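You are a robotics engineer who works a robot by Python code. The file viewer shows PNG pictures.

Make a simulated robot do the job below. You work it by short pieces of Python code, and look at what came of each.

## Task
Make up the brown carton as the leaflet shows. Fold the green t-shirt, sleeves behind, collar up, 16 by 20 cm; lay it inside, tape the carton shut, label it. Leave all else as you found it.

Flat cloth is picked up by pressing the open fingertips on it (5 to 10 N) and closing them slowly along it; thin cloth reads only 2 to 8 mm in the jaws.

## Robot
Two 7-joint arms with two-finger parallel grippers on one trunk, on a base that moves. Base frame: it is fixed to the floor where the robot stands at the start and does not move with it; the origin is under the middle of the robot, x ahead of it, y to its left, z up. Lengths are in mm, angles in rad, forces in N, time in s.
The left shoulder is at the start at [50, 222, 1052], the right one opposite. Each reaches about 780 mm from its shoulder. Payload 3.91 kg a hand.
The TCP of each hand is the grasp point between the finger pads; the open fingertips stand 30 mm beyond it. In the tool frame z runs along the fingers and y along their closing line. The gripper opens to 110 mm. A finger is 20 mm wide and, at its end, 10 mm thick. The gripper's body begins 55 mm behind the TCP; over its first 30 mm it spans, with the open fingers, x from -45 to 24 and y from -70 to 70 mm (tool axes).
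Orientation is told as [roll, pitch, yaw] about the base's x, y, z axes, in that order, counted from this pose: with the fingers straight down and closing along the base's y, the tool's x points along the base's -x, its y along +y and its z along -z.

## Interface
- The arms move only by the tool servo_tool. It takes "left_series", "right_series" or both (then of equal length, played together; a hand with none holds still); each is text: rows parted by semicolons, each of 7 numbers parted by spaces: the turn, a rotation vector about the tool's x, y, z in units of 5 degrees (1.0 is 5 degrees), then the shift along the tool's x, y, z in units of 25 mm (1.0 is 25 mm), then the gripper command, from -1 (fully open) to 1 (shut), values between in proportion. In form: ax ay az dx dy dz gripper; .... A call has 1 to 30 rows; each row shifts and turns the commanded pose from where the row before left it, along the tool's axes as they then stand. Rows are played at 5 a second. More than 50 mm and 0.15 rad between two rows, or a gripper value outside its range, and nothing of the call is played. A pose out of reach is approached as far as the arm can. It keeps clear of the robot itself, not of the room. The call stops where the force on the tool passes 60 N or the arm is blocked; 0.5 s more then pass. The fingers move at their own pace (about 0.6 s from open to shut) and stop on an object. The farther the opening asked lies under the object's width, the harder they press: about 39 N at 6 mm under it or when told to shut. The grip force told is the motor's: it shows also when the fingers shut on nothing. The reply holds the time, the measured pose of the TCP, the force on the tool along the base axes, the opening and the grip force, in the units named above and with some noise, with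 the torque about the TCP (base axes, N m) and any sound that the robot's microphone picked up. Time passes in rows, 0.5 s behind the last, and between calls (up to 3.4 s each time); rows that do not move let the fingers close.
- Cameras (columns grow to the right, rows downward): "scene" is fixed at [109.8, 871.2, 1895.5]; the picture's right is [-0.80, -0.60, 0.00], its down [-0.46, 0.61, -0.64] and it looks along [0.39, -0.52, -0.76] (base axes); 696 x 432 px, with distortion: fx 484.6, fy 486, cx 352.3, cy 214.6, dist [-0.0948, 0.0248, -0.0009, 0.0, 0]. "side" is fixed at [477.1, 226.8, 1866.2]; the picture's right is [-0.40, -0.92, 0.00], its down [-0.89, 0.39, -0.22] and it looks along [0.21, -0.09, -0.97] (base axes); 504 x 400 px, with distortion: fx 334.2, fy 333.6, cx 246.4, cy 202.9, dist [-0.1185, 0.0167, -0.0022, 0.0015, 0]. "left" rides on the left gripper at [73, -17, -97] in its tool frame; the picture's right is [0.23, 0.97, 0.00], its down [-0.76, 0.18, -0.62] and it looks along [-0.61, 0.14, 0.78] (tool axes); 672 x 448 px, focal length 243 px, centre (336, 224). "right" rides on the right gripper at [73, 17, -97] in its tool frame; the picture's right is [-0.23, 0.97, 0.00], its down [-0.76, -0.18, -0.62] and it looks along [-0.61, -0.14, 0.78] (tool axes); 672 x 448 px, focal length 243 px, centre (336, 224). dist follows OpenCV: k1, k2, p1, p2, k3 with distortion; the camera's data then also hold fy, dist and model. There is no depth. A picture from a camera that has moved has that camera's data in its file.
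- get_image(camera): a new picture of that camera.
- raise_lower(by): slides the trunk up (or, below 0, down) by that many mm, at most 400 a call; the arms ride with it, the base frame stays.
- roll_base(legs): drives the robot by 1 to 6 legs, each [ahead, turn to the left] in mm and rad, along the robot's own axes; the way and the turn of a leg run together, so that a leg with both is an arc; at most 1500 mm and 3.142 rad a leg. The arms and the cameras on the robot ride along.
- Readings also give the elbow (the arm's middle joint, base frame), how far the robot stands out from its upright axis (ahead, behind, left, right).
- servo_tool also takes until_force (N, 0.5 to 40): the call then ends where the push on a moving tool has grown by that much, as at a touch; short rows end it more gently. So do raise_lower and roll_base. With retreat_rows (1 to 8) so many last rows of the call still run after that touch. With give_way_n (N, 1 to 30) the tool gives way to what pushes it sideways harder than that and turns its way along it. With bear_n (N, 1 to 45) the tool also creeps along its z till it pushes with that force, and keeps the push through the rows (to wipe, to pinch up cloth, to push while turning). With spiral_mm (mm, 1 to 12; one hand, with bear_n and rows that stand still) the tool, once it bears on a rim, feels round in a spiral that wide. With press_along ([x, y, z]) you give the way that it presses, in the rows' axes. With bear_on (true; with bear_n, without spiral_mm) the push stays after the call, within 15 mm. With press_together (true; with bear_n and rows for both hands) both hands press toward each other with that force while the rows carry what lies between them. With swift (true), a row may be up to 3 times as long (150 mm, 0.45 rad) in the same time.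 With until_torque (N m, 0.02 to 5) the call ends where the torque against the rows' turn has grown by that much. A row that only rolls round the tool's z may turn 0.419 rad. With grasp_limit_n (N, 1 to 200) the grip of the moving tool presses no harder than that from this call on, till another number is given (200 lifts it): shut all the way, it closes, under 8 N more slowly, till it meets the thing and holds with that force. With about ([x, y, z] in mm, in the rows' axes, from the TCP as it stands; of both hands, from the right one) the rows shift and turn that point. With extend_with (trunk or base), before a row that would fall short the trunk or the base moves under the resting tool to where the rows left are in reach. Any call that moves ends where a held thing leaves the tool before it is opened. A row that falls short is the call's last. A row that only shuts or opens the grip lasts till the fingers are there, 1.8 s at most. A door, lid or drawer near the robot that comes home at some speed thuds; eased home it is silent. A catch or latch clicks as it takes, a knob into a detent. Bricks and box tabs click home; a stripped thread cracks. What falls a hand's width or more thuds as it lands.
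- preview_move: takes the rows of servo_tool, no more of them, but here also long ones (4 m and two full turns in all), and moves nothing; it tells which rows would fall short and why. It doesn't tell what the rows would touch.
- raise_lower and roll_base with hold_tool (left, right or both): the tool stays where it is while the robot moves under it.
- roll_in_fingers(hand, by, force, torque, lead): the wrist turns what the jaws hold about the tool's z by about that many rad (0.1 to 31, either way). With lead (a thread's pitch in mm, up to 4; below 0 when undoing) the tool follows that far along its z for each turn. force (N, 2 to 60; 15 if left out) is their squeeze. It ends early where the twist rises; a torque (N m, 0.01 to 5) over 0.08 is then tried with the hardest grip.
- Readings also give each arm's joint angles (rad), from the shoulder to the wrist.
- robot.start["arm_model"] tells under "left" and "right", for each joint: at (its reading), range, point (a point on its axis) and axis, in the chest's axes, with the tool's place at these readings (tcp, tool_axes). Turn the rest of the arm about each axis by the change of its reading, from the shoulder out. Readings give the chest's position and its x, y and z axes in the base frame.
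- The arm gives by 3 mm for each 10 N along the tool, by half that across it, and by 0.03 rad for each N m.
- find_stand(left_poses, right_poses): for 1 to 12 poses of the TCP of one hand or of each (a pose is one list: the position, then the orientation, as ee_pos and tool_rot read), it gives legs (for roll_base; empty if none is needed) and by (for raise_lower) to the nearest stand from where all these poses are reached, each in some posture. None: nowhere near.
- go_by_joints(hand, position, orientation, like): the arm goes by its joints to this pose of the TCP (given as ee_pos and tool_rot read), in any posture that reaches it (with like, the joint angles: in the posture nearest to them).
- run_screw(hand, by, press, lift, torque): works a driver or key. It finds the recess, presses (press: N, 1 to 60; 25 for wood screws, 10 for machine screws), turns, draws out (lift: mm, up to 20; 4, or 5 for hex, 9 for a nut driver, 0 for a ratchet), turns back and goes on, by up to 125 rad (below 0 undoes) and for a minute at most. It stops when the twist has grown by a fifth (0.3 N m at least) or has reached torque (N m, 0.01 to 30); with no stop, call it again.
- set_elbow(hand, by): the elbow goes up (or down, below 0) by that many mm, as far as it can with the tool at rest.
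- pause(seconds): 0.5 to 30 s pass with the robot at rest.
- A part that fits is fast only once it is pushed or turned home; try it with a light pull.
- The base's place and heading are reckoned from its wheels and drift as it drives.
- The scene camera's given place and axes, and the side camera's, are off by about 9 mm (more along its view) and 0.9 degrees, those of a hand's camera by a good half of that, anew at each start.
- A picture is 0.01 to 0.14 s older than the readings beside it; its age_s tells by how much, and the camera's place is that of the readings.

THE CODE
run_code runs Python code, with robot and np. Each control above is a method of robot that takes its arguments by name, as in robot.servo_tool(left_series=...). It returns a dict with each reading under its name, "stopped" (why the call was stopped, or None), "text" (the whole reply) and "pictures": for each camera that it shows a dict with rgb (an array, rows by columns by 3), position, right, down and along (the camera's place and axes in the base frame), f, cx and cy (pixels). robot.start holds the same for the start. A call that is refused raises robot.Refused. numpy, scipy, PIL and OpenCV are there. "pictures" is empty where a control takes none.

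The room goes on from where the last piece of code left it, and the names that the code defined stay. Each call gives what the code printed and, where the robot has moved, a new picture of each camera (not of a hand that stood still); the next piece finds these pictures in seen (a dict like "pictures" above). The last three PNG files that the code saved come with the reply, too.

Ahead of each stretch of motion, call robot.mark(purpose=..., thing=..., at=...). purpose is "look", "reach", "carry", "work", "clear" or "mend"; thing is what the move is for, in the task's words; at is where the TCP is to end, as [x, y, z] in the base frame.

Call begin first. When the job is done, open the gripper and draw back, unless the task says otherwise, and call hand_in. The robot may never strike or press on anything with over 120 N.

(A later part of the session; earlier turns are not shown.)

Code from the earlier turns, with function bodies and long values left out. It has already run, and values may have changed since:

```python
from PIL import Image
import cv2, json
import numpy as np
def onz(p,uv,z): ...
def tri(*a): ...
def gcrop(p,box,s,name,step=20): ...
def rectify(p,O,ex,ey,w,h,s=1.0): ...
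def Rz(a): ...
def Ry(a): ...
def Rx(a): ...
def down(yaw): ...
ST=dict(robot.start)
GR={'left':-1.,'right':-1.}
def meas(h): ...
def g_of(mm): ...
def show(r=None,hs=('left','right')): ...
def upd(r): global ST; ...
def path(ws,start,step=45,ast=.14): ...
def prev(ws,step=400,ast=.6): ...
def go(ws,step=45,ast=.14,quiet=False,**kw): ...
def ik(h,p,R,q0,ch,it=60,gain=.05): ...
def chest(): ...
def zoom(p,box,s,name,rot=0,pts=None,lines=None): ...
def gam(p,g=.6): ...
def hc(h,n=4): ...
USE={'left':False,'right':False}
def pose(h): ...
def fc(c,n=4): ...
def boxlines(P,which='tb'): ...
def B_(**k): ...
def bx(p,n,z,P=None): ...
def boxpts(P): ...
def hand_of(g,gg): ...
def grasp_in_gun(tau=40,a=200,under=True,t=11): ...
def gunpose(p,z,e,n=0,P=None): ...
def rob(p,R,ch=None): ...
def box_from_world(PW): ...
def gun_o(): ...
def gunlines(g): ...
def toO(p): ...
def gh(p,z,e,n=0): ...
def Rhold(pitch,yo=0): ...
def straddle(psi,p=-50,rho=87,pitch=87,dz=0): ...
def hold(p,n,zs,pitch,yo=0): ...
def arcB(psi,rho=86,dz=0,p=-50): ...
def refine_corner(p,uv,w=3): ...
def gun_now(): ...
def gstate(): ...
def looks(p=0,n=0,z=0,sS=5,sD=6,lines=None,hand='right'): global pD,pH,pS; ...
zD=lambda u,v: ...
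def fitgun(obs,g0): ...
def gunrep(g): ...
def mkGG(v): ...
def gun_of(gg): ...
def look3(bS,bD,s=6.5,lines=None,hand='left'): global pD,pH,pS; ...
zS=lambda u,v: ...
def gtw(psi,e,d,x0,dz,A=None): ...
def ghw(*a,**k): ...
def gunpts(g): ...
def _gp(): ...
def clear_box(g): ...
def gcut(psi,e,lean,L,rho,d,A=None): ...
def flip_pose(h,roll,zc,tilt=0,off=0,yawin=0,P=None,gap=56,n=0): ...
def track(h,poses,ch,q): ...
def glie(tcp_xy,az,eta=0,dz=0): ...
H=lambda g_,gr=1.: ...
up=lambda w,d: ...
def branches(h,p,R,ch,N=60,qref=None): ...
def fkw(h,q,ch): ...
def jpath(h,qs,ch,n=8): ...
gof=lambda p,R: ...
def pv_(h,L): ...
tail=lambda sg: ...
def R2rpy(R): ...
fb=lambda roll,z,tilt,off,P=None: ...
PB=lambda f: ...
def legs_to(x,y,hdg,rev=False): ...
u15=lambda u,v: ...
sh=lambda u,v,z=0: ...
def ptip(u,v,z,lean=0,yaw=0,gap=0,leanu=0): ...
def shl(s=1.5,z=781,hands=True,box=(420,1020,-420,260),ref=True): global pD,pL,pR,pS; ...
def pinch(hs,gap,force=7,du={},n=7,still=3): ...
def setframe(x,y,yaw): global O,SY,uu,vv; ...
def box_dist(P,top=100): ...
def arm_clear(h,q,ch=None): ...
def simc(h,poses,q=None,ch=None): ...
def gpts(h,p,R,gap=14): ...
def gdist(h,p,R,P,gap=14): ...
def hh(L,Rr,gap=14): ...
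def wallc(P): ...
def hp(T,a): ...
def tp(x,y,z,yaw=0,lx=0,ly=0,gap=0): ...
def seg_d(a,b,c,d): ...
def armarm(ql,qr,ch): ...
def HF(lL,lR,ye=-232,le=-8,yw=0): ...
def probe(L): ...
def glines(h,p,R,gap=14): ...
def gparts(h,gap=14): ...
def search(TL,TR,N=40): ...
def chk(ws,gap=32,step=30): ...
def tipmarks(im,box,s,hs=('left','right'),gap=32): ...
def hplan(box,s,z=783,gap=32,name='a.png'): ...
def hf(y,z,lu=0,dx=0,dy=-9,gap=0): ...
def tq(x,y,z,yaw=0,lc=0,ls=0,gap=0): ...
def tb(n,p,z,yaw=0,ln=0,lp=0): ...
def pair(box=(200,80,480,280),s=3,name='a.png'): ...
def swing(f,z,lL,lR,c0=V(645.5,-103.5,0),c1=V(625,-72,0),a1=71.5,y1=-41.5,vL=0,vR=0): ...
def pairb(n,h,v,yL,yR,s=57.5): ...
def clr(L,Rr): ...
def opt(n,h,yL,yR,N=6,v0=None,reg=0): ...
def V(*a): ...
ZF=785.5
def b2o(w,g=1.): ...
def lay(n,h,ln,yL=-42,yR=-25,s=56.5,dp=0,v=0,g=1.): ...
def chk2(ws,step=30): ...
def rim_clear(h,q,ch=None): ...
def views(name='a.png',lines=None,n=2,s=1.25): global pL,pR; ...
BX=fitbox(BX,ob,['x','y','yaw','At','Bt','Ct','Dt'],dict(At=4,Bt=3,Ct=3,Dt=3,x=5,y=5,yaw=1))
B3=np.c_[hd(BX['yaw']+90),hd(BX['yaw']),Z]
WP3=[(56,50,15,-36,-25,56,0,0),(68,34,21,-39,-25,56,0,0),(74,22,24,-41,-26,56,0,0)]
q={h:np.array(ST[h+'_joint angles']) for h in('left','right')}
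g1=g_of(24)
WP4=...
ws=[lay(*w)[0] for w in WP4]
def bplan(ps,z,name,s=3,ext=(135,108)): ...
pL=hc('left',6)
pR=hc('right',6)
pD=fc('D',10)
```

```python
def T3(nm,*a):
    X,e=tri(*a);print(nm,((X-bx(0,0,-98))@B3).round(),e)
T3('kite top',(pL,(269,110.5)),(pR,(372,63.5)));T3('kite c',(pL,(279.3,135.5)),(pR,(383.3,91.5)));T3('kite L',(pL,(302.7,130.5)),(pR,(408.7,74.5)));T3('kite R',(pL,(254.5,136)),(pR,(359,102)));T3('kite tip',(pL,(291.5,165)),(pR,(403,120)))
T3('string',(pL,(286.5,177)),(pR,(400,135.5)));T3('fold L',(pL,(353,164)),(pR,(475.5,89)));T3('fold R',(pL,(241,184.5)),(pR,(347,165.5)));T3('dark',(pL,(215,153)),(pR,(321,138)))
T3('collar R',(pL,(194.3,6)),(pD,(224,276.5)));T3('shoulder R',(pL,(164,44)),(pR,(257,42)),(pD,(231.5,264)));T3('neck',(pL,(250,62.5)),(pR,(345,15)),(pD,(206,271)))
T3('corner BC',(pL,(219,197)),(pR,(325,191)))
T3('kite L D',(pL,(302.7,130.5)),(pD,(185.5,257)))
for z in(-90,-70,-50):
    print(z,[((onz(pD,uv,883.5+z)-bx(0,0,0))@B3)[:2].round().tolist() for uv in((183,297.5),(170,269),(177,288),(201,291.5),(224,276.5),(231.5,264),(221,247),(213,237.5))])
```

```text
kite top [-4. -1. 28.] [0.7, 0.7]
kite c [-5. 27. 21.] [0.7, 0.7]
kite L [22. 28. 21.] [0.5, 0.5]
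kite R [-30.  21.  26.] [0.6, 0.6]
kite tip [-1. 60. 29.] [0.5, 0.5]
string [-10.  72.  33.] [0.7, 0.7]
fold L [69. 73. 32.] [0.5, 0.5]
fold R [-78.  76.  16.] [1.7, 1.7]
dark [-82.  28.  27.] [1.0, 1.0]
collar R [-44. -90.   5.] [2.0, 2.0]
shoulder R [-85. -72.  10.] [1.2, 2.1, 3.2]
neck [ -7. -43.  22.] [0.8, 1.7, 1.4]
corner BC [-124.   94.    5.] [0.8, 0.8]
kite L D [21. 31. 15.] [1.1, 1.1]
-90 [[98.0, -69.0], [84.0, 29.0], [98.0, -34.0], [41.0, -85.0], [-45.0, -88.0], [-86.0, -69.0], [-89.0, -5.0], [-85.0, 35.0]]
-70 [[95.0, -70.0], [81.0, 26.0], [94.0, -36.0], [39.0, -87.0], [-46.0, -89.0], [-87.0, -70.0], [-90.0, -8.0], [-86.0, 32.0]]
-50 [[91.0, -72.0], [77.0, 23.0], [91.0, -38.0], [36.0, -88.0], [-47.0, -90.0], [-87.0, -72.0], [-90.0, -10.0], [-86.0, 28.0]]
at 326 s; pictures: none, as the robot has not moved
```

```python
T3('back neck',(pL,(240,12)),(pD,(211,283)))
for z in(-92,-85,-75): print('ear',z,((onz(pL,(365.5,40),883.5+z)-bx(0,0,0))@B3).round(),'bottom edge',((onz(pL,(362,95),883.5+z)-bx(0,0,0))@B3).round())
def tb2(n,p,z,yaw=0,lc=0,ls=0):
    R=Rz(yaw)@Rx(-ls)@Ry(-lc)@down(0);return (V(n,p,z)-30*R[:,2],R)
def clr2(L,Rr,gap): return np.round((hh(L,Rr,gap),wallc(gpts('left',*L,gap)),wallc(gpts('right',*Rr,gap))))
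def qs_(L,Rr):
    o=[]
    for h,w in(('left',L),('right',Rr)):
        w=b2o(w);q,e,ea,el=ik(h,w[0],w[1],np.array(ST[h+'_joint angles']),chest(),50,0.);o.append((round(max(e,ea),1),rim_clear(h,q),np.round(q[4:],1).tolist()))
    return o
for yL,yR in((0,0),(-15,15),(20,-20),(15,15),(-15,-15)):
  for lc in(-24,-30):
    L=tb2(-69,63,6,yL,lc);Rr=tb2(-69,-62,6,yR,lc)
    print(yL,yR,lc,clr2(L,Rr,30),qs_(L,Rr))
```

```text
back neck [ -1. -80.  15.] [2.3, 2.3]
ear -92 [101. -35. -92.] bottom edge [ 91.  10. -92.]
ear -85 [101. -35. -85.] bottom edge [ 91.   9. -85.]
ear -75 [100. -35. -75.] bottom edge [ 91.   7. -75.]
0 0 -24 [16. -7. -7.] [(np.float64(0.0), 12, [-1.4, 1.4, -2.6]), (np.float64(0.0), -6, [-1.5, 1.3, -1.9])]
0 0 -30 [16. 11. 11.] [(np.float64(0.0), 11, [-1.4, 1.5, -2.7]), (np.float64(0.0), -14, [-1.4, 1.4, -2.1])]
-15 15 -24 [-8. -9. -9.] [(np.float64(0.0), 27, [-1.5, 1.5, -2.8]), (np.float64(0.0), 4, [-1.5, 1.4, -2.2])]
-15 15 -30 [-13.   8.   8.] [(np.float64(0.0), 15, [-1.4, 1.6, -2.9]), (np.float64(0.0), 1, [-1.4, 1.5, -2.3])]
20 -20 -24 [ 32. -11. -10.] [(np.float64(0.0), -9, [-1.4, 1.4, -2.3]), (np.float64(0.0), -18, [-1.5, 1.2, -1.6])]
20 -20 -30 [ 38. -16. -15.] [(np.float64(0.0), -18, [-1.3, 1.5, -2.4]), (np.float64(0.0), -30, [-1.4, 1.2, -1.8])]
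15 15 -24 [12. -6. -9.] [(np.float64(0.0), -4, [-1.4, 1.4, -2.4]), (np.float64(0.0), 4, [-1.5, 1.4, -2.2])]
15 15 -30 [12. -9.  8.] [(np.float64(0.0), -11, [-1.3, 1.5, -2.5]), (np.float64(0.0), 1, [-1.4, 1.5, -2.3])]
-15 -15 -24 [12. -9. -5.] [(np.float64(0.0), 27, [-1.5, 1.5, -2.8]), (np.float64(0.0), -16, [-1.5, 1.2, -1.7])]
-15 -15 -30 [12.  8. -8.] [(np.float64(0.0), 15, [-1.4, 1.6, -2.9]), (np.float64(0.0), -27, [-1.4, 1.2, -1.8])]
at 326 s; pictures: none, as the robot has not moved
```

```python
for yL,yR,lc,pL_,pR_ in((0,0,-29,62,-58),(0,8,-29,64,-56),(-5,5,-29,64,-58)):
    L=tb2(-69,pL_,6,yL,lc);Rr=tb2(-69,pR_,6,yR,lc);print(yL,yR,lc,clr2(L,Rr,30))
    for h,w in(('left',L),('right',Rr)):
        w=b2o(w);o=[]
        for d3 in(0,-.25,-.5,-.75):
            q0=np.array(ST[h+'_joint angles'])+V(-d3*.7,0,d3,0,-d3*.7,0,0)
            q,e,ea,el=ik(h,w[0],w[1],q0,chest(),50,0.);o.append((round(el[2]),rim_clear(h,q)))
        print('  ',h,o)
L=tb2(-69,0,6,0,-29);w=b2o(L);q,e,ea,el=ik('left',w[0],w[1],np.array(ST['left_joint angles']),chest(),50,0.);print('one hand',rim_clear('left',q),q.round(2))
```

```text
0 0 -29 [11.  8.  8.]
   left [(1120, 11), (1137, 15), (1152, 15), (1164, 15)]
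   right [(1107, -11), (1125, -6), (1142, -2), (1156, 1)]
0 8 -29 [-0.  8.  7.]
   left [(1120, 10), (1138, 13), (1152, 15), (1164, 15)]
   right [(1108, -3), (1125, 2), (1141, 7), (1154, 12)]
-5 5 -29 [-0.  7.  7.]
   left [(1121, 15), (1138, 15), (1152, 15), (1164, 15)]
   right [(1108, -6), (1126, -1), (1141, 3), (1155, 7)]
one hand 15 [ 1.2 -0.1 -1.9  0.7 -1.4  1.5 -2.6]
at 326 s; pictures: none, as the robot has not moved
```

```python
def sho(n,h,lc,yL=0,yR=2,pl_=66,pr_=-56,gap=30,v=0):
    L,Rr=tb2(n,pl_,h,yL,lc,v),tb2(n,pr_,h,yR,lc,-v);g=g_of(gap) if gap else 1.
    return dict(left=b2o(L,g),right=b2o(Rr,g))
def o2b(w):
    R=Rz(-BX['yaw']);return (R@(w[0]-V(BX['x'],BX['y'],ZF)),R@w[1])
def chkb(ws,gap=30,step=12):
    hs=('left','right');st={h:(*pose(h),GR[h]) for h in hs}
    for w in ws:
        ps=path([w],st,step,.06);st={h:ps[h][-1] for h in hs}
        print(np.min([clr2(o2b(a),o2b(b),gap) for a,b in zip(ps['left'],ps['right'])],0),end=' ')
    print()
wsA=[sho(-5,150,-13,-12,-8,65,-59),sho(-42,100,-25,-2,0),sho(-66,52,-29)]
wsB=[sho(-69,14,-29)]
wsC=[sho(-74,35,-31,pl_=63,gap=0),sho(-80,65,-33,pl_=60,gap=0,v=1),sho(-83,92,-33,pl_=57,gap=0,v=2),sho(-83,58,-34,pl_=57,gap=0,v=2)]
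chkb(wsA+wsB+wsC);prev(wsA+wsB+wsC)
```

```text
[10. 32. 29.] [10.  9. 14.] [10.  9. 15.] [10.  8.  8.] [7. 9. 8.] [ 7. 11. 11.] [6. 9. 8.] [6. 9. 8.] 
8 rows: every row is in reach
at 326 s; pictures: scene, side
```

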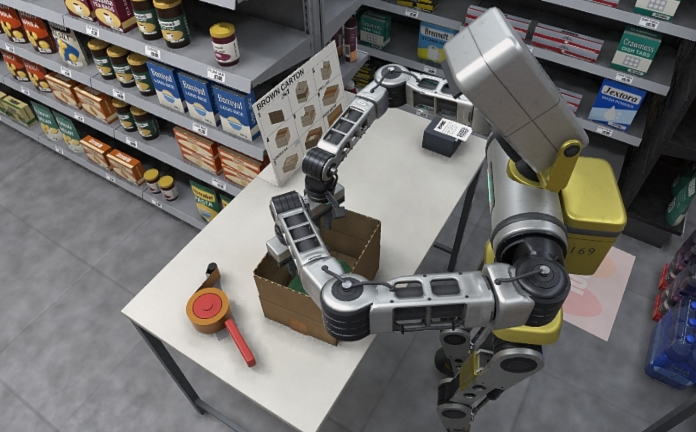

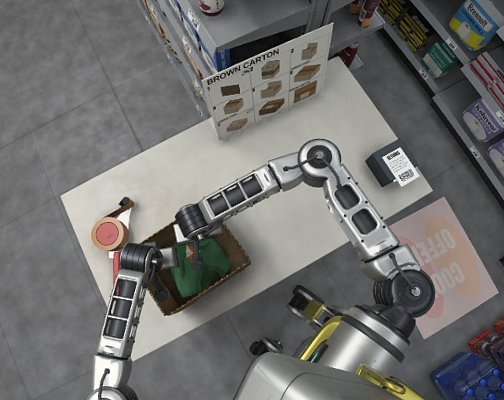

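```python
robot.mark(purpose='mend',thing='folded green t-shirt: draw it out to 20 cm',at=wsB[0]['left'][0].tolist())
r=upd(robot.set_elbow(hand='right',by=45));print(ST['right_elbow'])
USE['left']=USE['right']=False
r=go(wsA,step=26,ast=.1)
print('rim',[rim_clear(h,np.array(ST[h+'_joint angles'])) for h in('left','right')])
views('a.png',None,3)
bplan([pL,pR],-80,'c.png')
```

```text
[633.0, 10.0, 1257.0]
t 330.3 stopped: None base [189.4, 147.7, 0.47] chest [191.6, 149.3, 1235.5]
left [540.6 404.3 864.6] rpy [-0.1 29.3 10.5] F [0.8 2.7 2.3] M [-0.59, -0.03, 0.07] gap 30.0 gf 0.0 q [1.28, 0.1, -1.84, 0.94, -1.36, 1.6, -2.6] elb [382.0, 509.0, 1146.0]
right [562.3 285.7 863.7] rpy [-0.1 28.7 12.4] F [-0.4 -1.1 -0.2] M [0.13, 0.09, -0.39] gap 30.4 gf 0.0 q [1.31, 0.27, -1.88, 1.24, -1.2, 1.32, -2.02] elb [616.0, 47.0, 1155.0]
  >> left joints allow a turn about the tool's z of: [0.349, -5.76] | right joints allow a turn about the tool's z of: [5.236, -0.873] | stops so far: 2
  rows 10 / 10 err {'left': [1.0, 0.3], 'right': [0.4, 0.3]}
rim [26, 27]
at 330 s; pictures: scene, right, left, side, a.png, c.png
```

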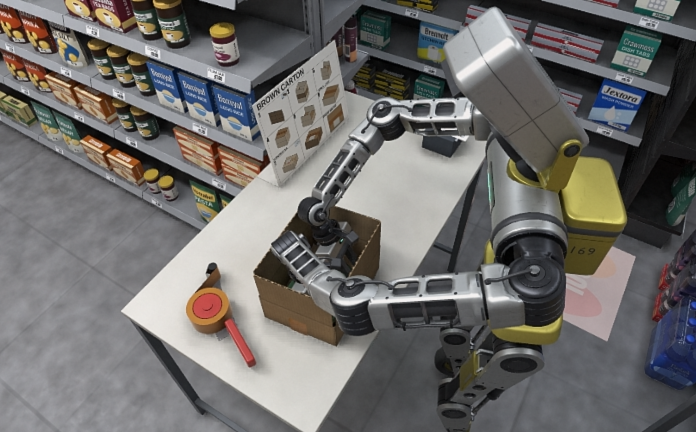

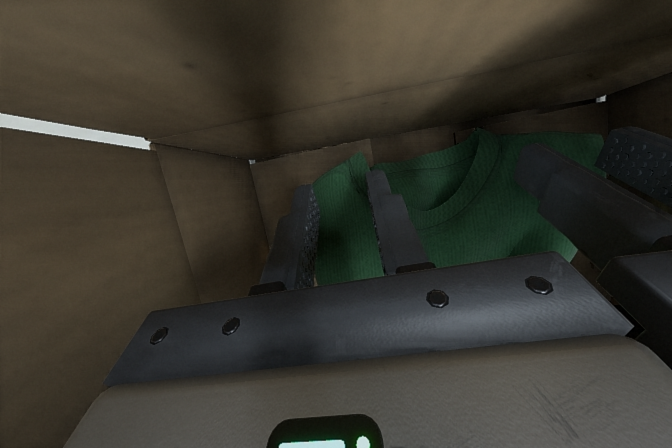

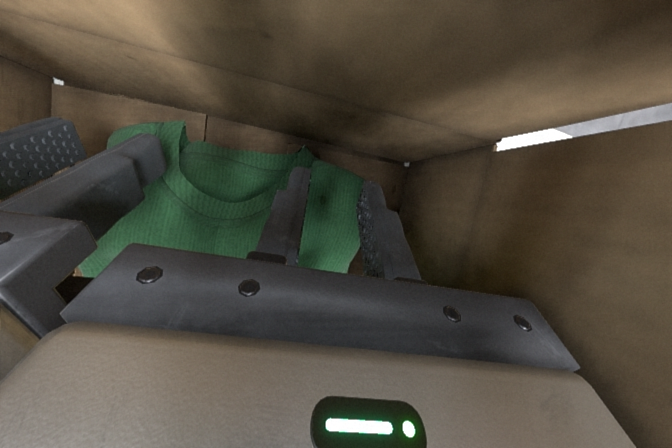

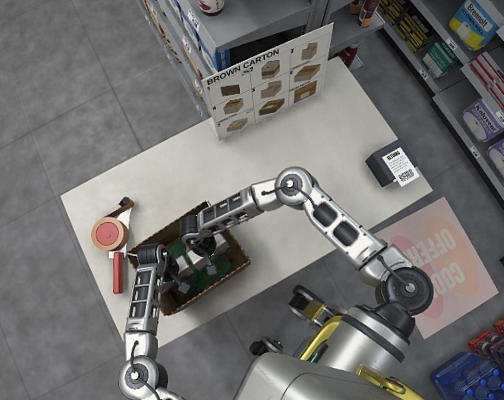

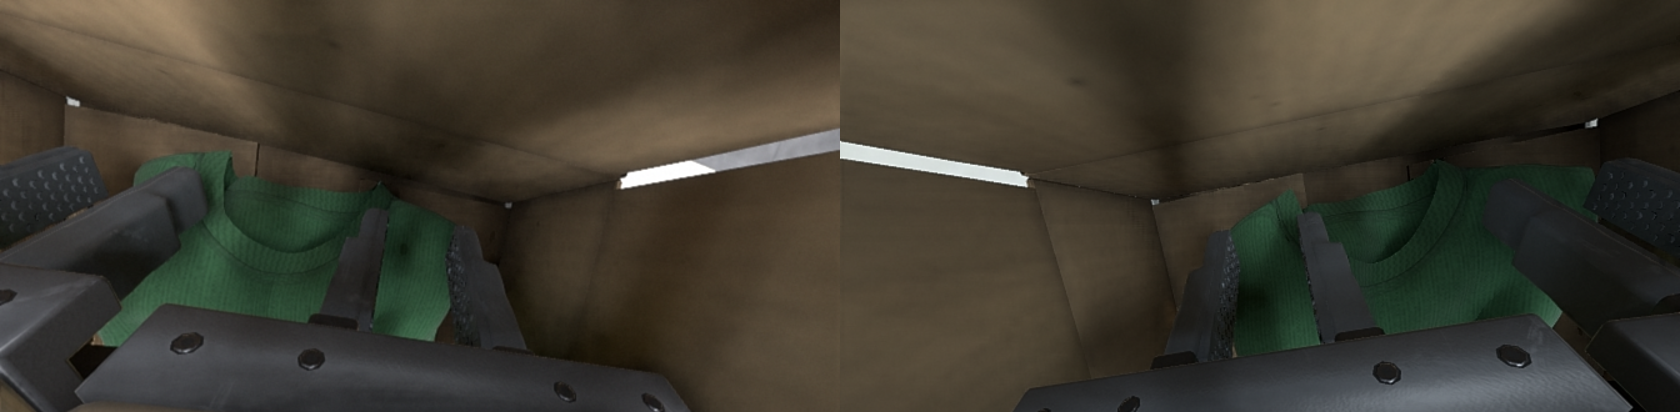

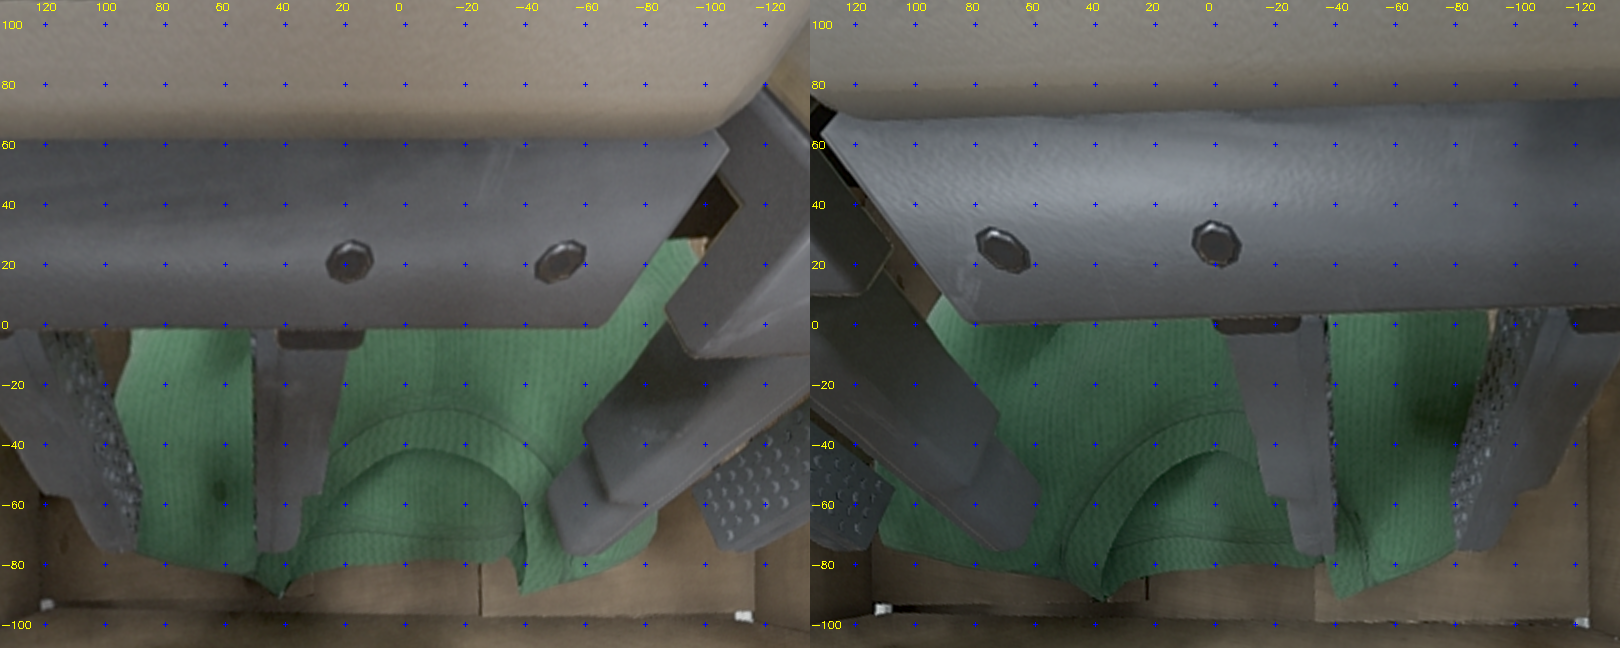

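```python
w=sho(-69,16,-29);w['right']=sho(-71,12,-29)['right']
r=go([w],step=18)
print('rim',[rim_clear(h,np.array(ST[h+'_joint angles'])) for h in('left','right')])
r=pinch(('left','right'),30,5,n=6,still=2)
if r['stopped']:
    s=';'.join('0 0 0 0 0 0 %.3f'%g for g in(.9,1,1));r=upd(robot.servo_tool(left_series=s,right_series=s));show(r)
for h in('left','right'):
    p,R=meas(h);print(h,(p+30*R[:,2]-bx(0,0,-98))@B3)
pL=hc('left',3);pR=hc('right',3);pL=gam(pL,.6);pR=gam(pR,.6);pair((140,60,540,300),2.1)
```

```text
t 331.4 stopped: None base [189.4, 147.7, 0.47] chest [191.4, 149.2, 1235.6]
left [537.3 404.4 827.9] rpy [ 0.1 28.9 10.6] F [0.9 1.3 1.8] M [-0.42, 0.25, 0.04] gap 30.0 gf 0.1 q [1.21, 0.06, -1.86, 0.83, -1.39, 1.54, -2.65] elb [381.0, 495.0, 1125.0]
right [557.1 284.4 823.9] rpy [ 0.4 29.1 12.6] F [ 0.9 -0.7 -1. ] M [0.1, 0.17, -0.29] gap 30.4 gf 0.0 q [1.23, 0.24, -1.9, 1.14, -1.23, 1.27, -2.08] elb [605.0, 55.0, 1131.0]
  >> left joints allow a turn about the tool's z of: [0.349, -5.76] | right joints allow a turn about the tool's z of: [5.236, -0.873] | stops so far: 2
  rows 3 / 3 err {'left': [0.2, 0.2], 'right': [0.4, 0.4]}
rim [15, -1]
t 339.4 stopped: None base [189.4, 147.7, 0.47] chest [191.0, 149.0, 1235.5]
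left [533.7 403.2 823.4] rpy [-0.1 28.8 10.4] F [1.5 3.5 4.4] M [-0.74, 0.5, 0.3] gap 3.4 gf 16.6 q [1.2, 0.06, -1.86, 0.84, -1.39, 1.53, -2.65] elb [380.0, 496.0, 1123.0]
right [554.5 284.5 821.6] rpy [ 0.3 29.3 12.7] F [0.3 1.3 4.9] M [-0.05, 0.24, -0.21] gap 4.2 gf 11.0 q [1.22, 0.23, -1.9, 1.14, -1.23, 1.27, -2.08] elb [604.0, 56.0, 1128.0]
  >> left joints allow a turn about the tool's z of: [0.349, -5.76] | right joints allow a turn about the tool's z of: [5.236, -0.873] | stops so far: 2
left [ 65.5 -72.8  11.6]
right [-55.4 -74.    9.9]
at 339 s; pictures: scene, right, left, side, a.png
```

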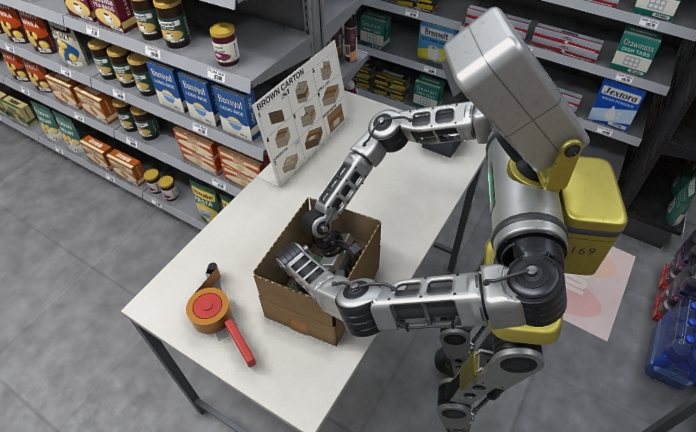

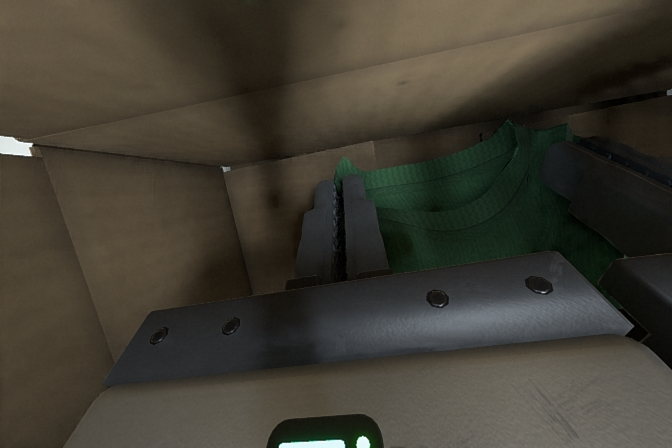

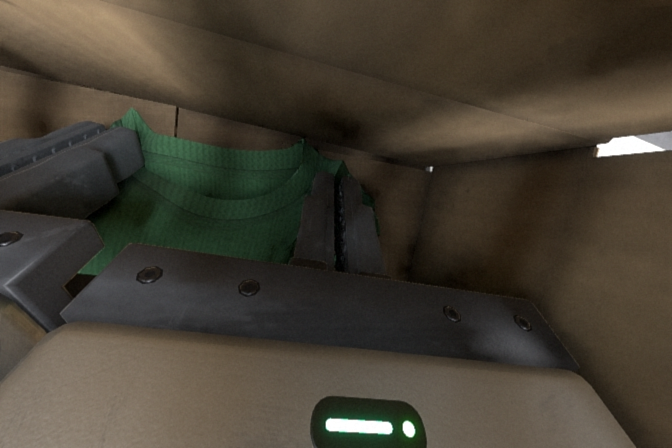

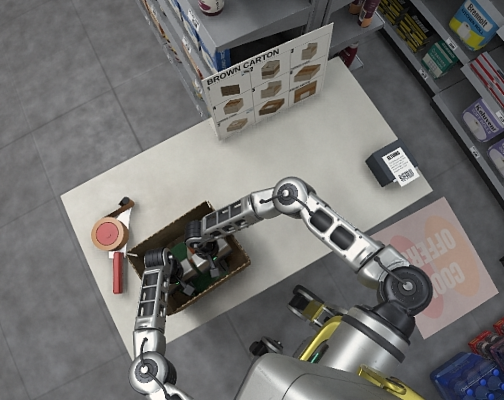

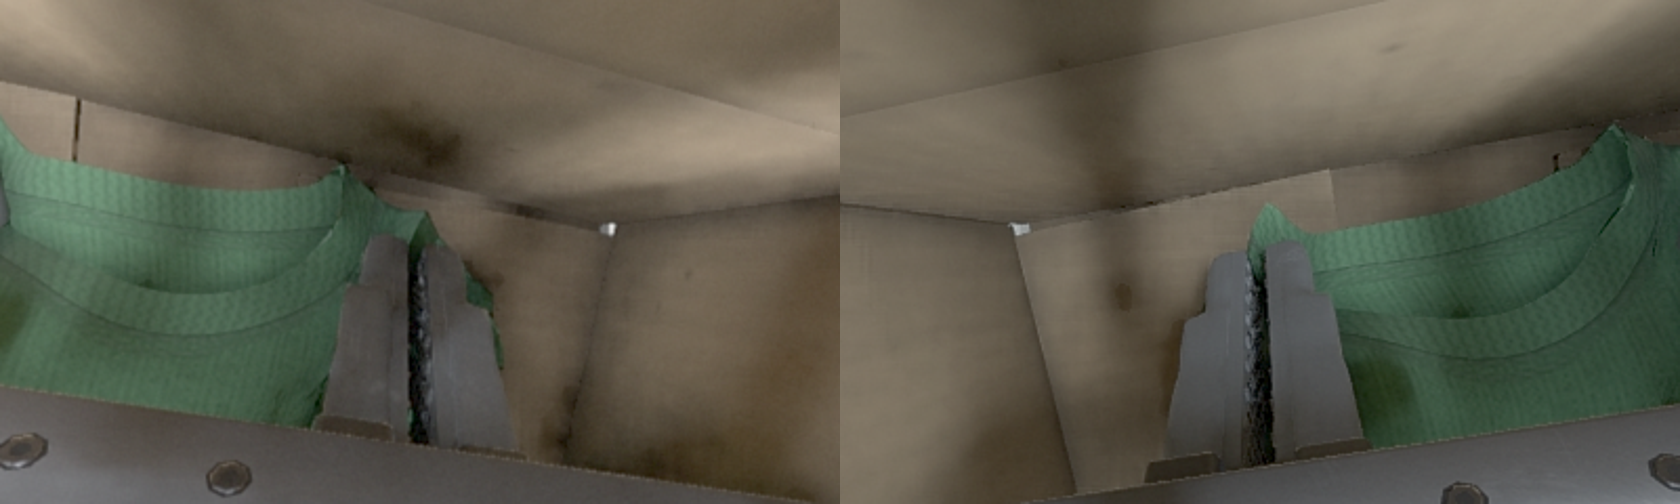

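```python
robot.mark(purpose='work',thing='folded green t-shirt: draw it out to 20 cm',at=sho(-79,58,-34)['left'][0].tolist())
USE['left']=USE['right']=False
wsC=[sho(-74,34,-30,pl_=63,pr_=-55,gap=0,v=.5),sho(-77,64,-32,pl_=60,pr_=-54,gap=0,v=1.5),sho(-79,92,-33,pl_=57,pr_=-53,gap=0,v=2.5)]
chkb(wsC,6)
r=go(wsC,step=15)
pL=gam(hc('left',3),.6);pR=gam(hc('right',3),.6);pair((0,40,672,330),1.3)
pD=fc('D',6);pS=fc('S',6);zoom(gam(pD,.6),(130,190,260,320),7,'b.png')
```

```text
[8. 5. 5.] [6. 9. 9.] [ 4. 12. 12.] 
t 341.8 stopped: None base [189.4, 147.7, 0.47] chest [191.6, 149.3, 1235.5]
left [530.6 395.2 899.6] rpy [-3.  32.8  8.6] F [1.1 3.5 0.6] M [-0.56, 0.09, 0.02] gap 3.4 gf 16.7 q [1.32, 0.14, -1.79, 1.03, -1.3, 1.68, -2.56] elb [379.0, 521.0, 1158.0]
right [550.2 284.7 899.5] rpy [ 3.  32.8 13.7] F [ 0.7  0.2 -2.9] M [-0.05, 0.32, -0.43] gap 4.2 gf 10.9 q [1.34, 0.33, -1.82, 1.33, -1.14, 1.37, -2.0] elb [621.0, 32.0, 1164.0]
  >> left joints allow a turn about the tool's z of: [0.349, -5.76] | right joints allow a turn about the tool's z of: [5.411, -1.047] | stops so far: 2
  rows 6 / 6 err {'left': [3.0, 0.3], 'right': [3.3, 0.4]}
at 342 s; pictures: scene, right, left, side, a.png, b.png
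```

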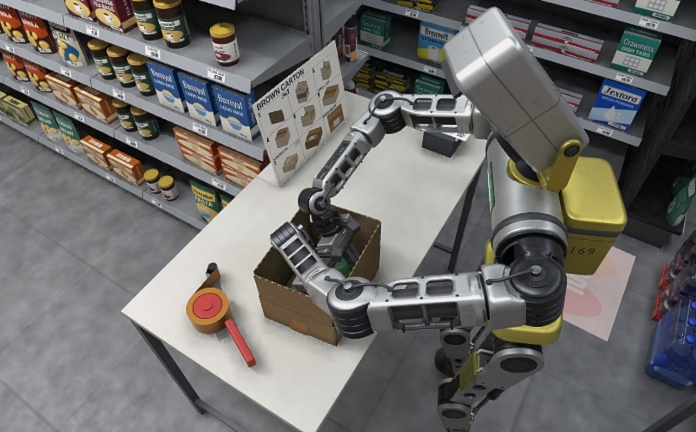

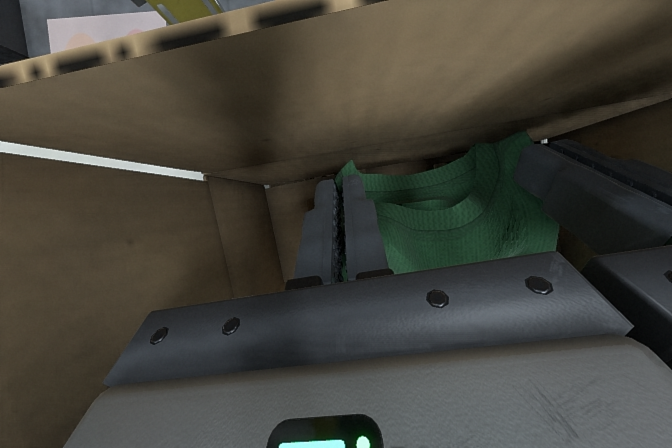

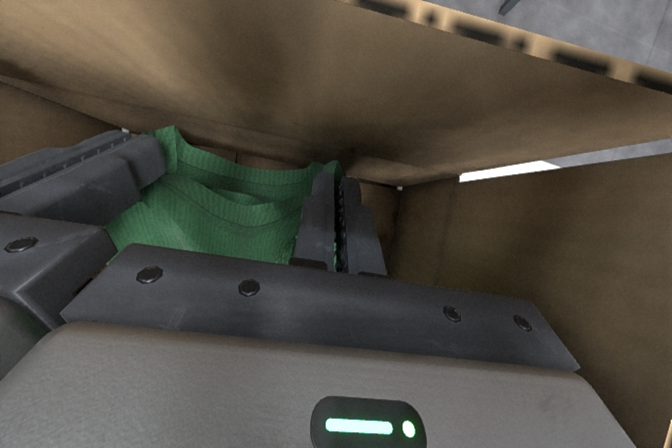

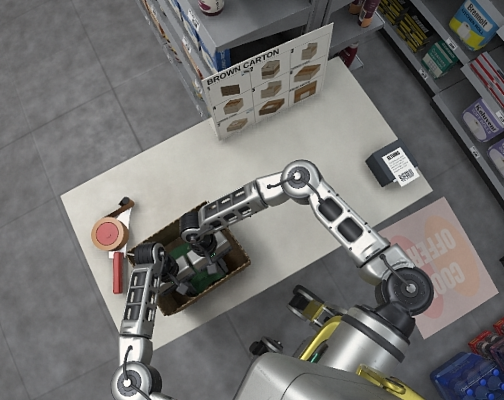

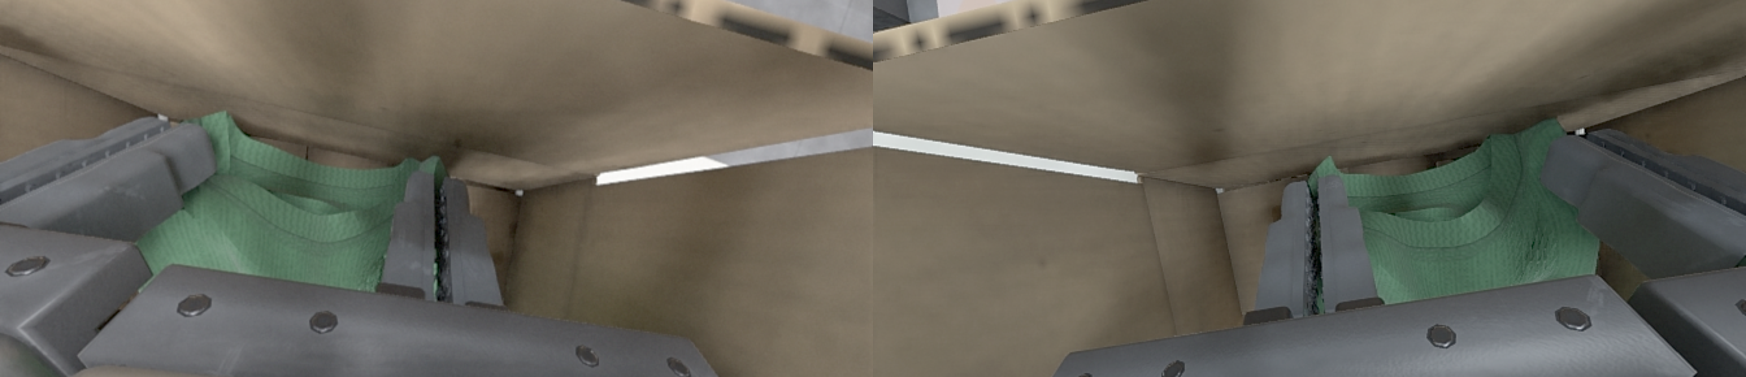

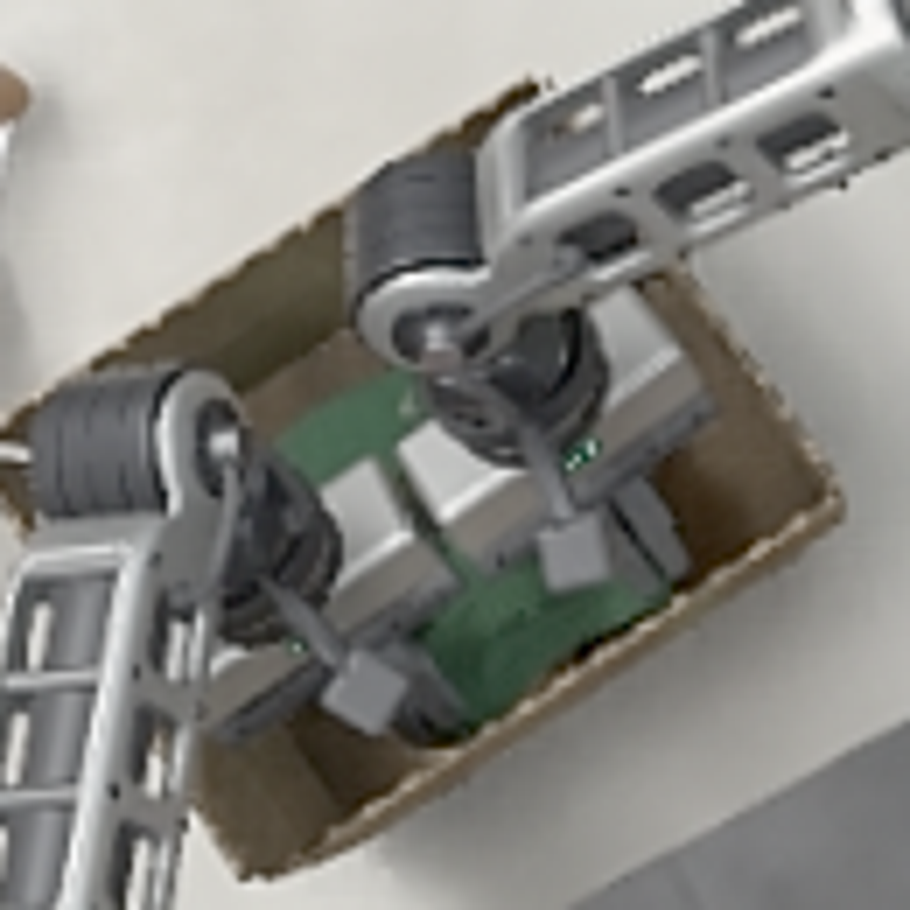

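```python
f=lambda x_,y_:(130+x_/7-.5,190+y_/7-.5)
for xy,z in(((345,393),-83),((400,372),-83),((285,438),-83),((310,365),-98),((405,405),-70)):
    print(xy,((onz(pD,f(*xy),883.5+z)-bx(0,0,0))@B3).round())
for p_,uv in((pL,(237,158)),(pL,(260,168)),(pR,(385,172))):print(((onz(p_,uv,790)-bx(0,0,0))@B3).round())
zoom(gam(pS,.6),(250,190,400,350),6,'a.png')
```

```text
(345, 393) [ 20.  75. -83.]
(400, 372) [ -7.  68. -83.]
(285, 438) [ 54.  73. -83.]
(310, 365) [ 28.  98. -98.]
(405, 405) [ -1.  52. -70.]
[-29. -94. -94.]
[ -8. -89. -94.]
[-15. -95. -94.]
at 342 s; pictures: a.png
```

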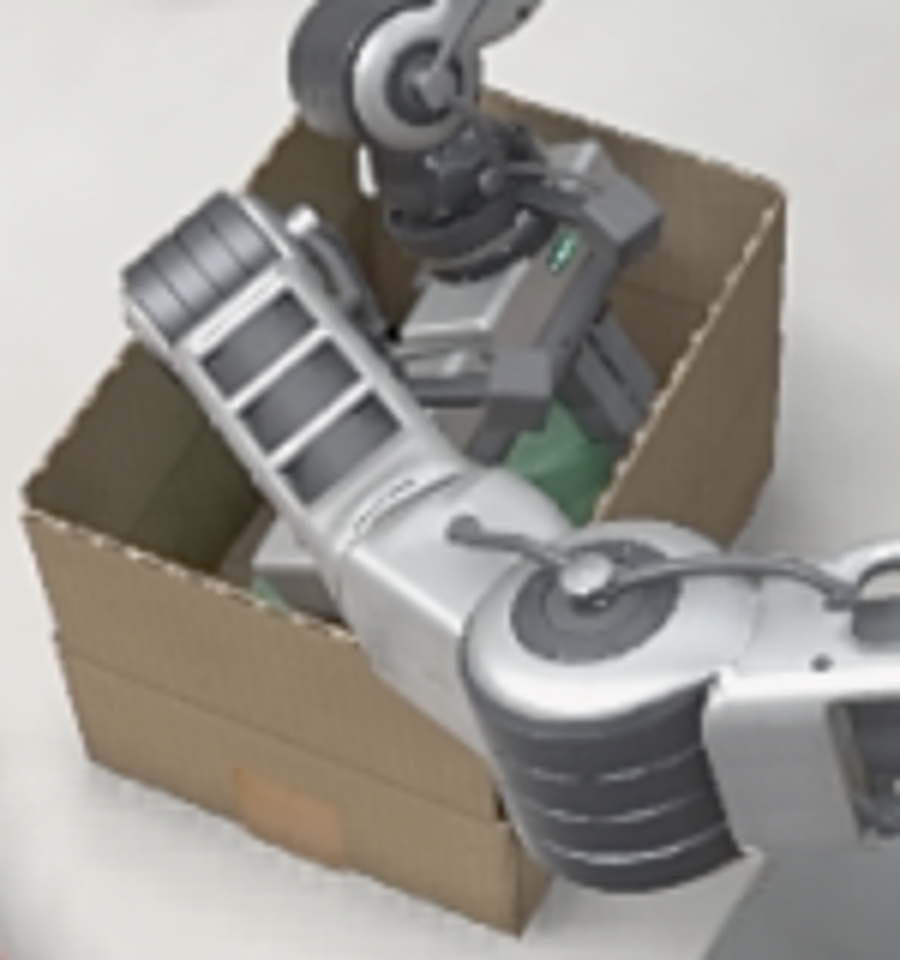

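```python
r=go([sho(-80,110,-33,pl_=57,pr_=-53,gap=0,v=2.5),sho(-80,60,-33,pl_=57,pr_=-53,gap=0,v=2.5)],step=14)
pL=gam(hc('left',3),.6);pR=gam(hc('right',3),.6);pair((0,40,672,330),1.3)
pD=fc('D',6);pS=fc('S',6);zoom(gam(pD,.6),(130,190,260,320),7,'b.png')
```

```text
t 343.4 stopped: None base [189.4, 147.7, 0.47] chest [191.6, 149.3, 1235.5]
left [528.9 394.9 870.6] rpy [-3.2 33.2  8.5] F [0.8 2.3 0.2] M [-0.68, 0.19, 0.19] gap 3.4 gf 16.2 q [1.26, 0.11, -1.81, 0.95, -1.32, 1.65, -2.62] elb [380.0, 510.0, 1141.0]
right [549.4 285.3 870. ] rpy [ 2.8 33.3 14.3] F [ 0.   0.3 -1.3] M [0.1, 0.07, -0.32] gap 4.2 gf 10.9 q [1.27, 0.3, -1.82, 1.25, -1.17, 1.36, -2.06] elb [614.0, 41.0, 1145.0]
  >> left joints allow a turn about the tool's z of: [0.349, -5.76] | right joints allow a turn about the tool's z of: [5.411, -0.873] | stops so far: 2
  rows 6 / 6 err {'left': [0.9, 0.3], 'right': [0.9, 0.5]}
at 343 s; pictures: scene, right, left, side, a.png, b.png
```

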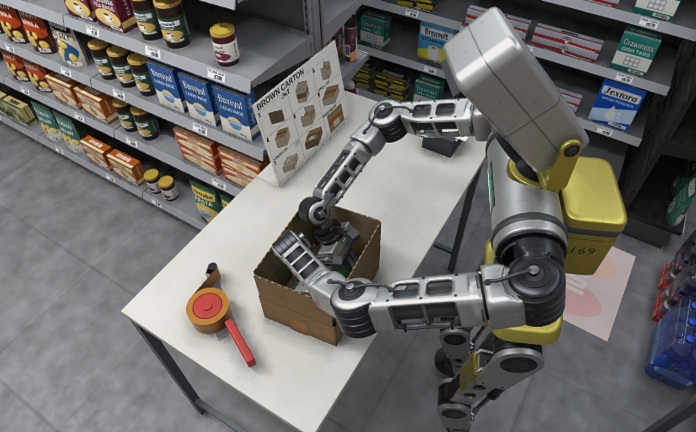

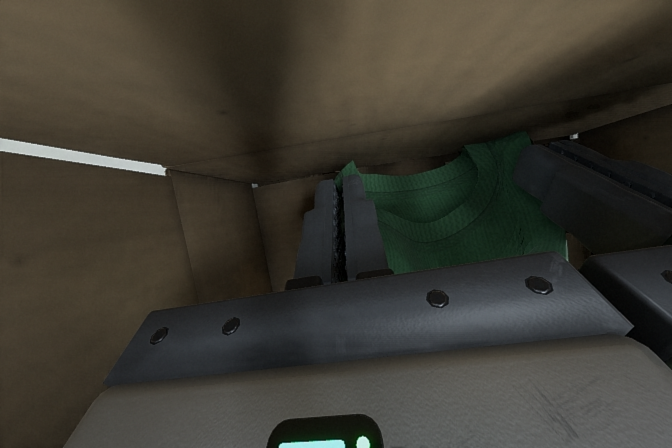

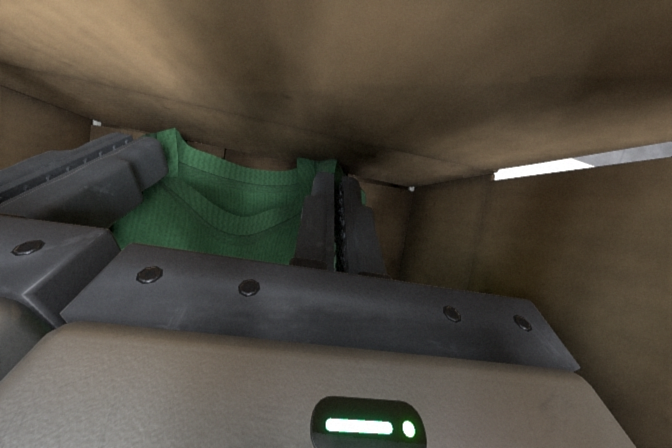

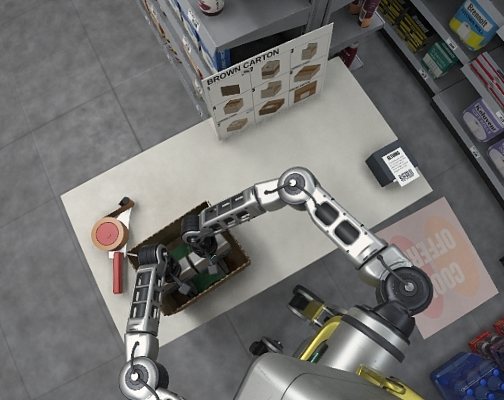

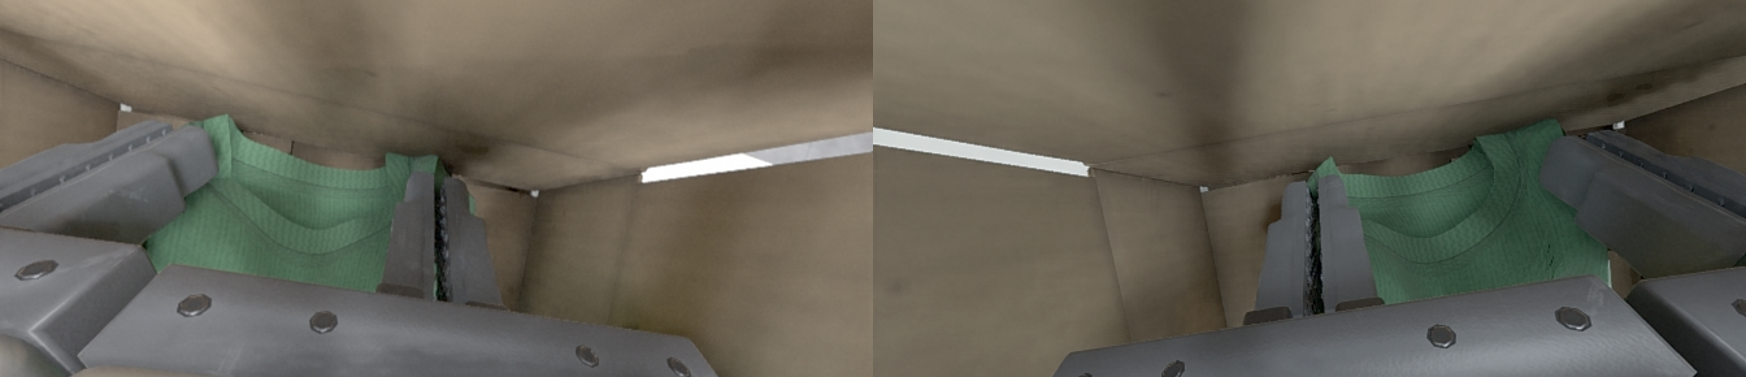

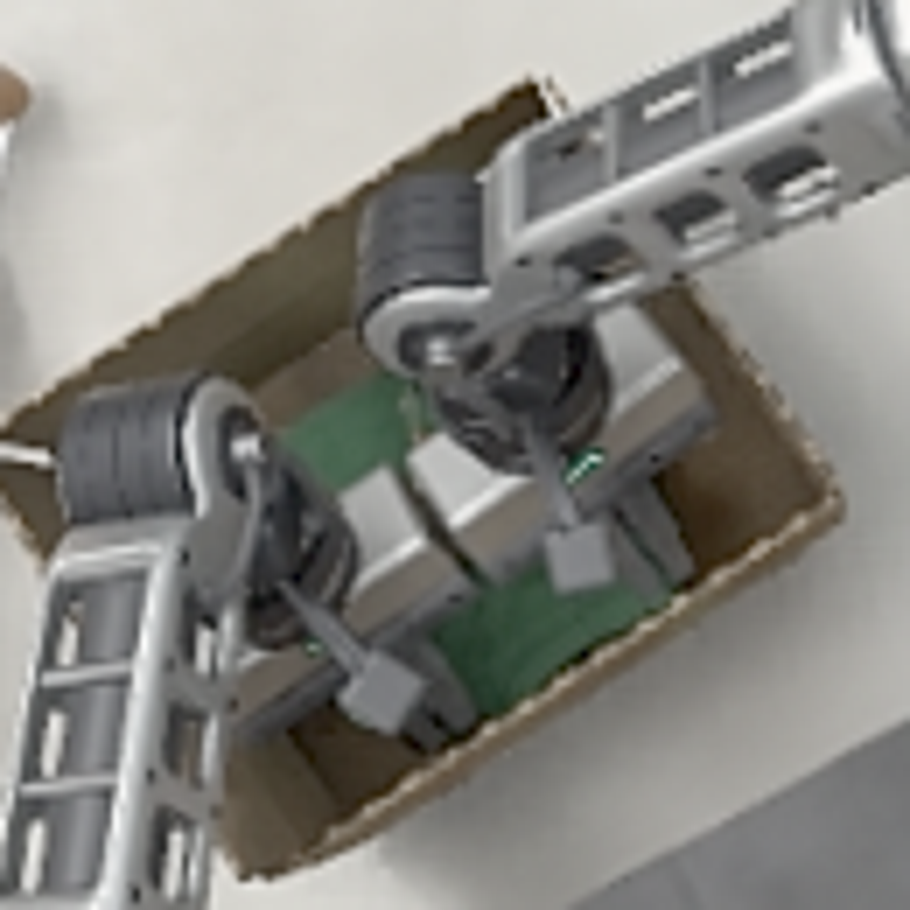

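```python
USE['left']=USE['right']=True
r=go([sho(-80,42,-33,pl_=57,pr_=-53,gap=0,v=2.5)],step=12,quiet=True)
wsD=[dict(sho(-80,42,-33,pl_=57,pr_=-53,gap=14,v=2.5),n=1),dict(sho(-80,44,-33,pl_=57,pr_=-53,gap=22,v=2.5),n=2),sho(-66,75,-30,pl_=60,pr_=-56,gap=22,v=2),sho(-40,110,-23,-2,0,62,-58,22,1),sho(-5,160,-10,-8,-6,64,-60,22,1)]
chkb(wsD,22)
robot.mark(purpose='clear',thing='folded green t-shirt',at=wsD[-1]['left'][0].tolist())
r=go(wsD,step=24,ast=.1)
USE['left']=USE['right']=False
pL=hc('left',4);pR=hc('right',4);pD=fc('D',8)
bplan([pL,pR],-78,'a.png');bplan([pD],-78,'b.png',4)
```

```text
[ 4. 11. 11.] [ 4. 11. 11.] [ 6. 10. 14.] [10. 11. 15.] [13. 12. 13.] 
t 347.8 stopped: None base [189.4, 147.7, 0.47] chest [191.6, 149.4, 1235.3]
left [591.8 412.5 975.5] rpy [-0.8 10.1  2.4] F [ 0.9 -0.1  0.5] M [-0.14, 0.09, -0.21] gap 21.7 gf 0.0 q [1.51, 0.23, -1.73, 1.25, -1.46, 1.53, -2.56] elb [373.0, 547.0, 1215.0]
right [613.9 289.8 974.9] rpy [ 0.9 10.   4.8] F [-1.2 -0.5 -1.9] M [0.06, -0.19, -0.2] gap 22.0 gf 0.2 q [1.6, 0.42, -1.85, 1.54, -1.36, 1.3, -1.68] elb [634.0, 11.0, 1237.0]
  >> left joints allow a turn about the tool's z of: [0.349, -5.585] | right joints allow a turn about the tool's z of: [4.887, -1.222] | stops so far: 2
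  rows 10 / 10 err {'left': [0.7, 0.3], 'right': [0.7, 0.3]}
at 348 s; pictures: scene, right, left, side, a.png, b.png
```

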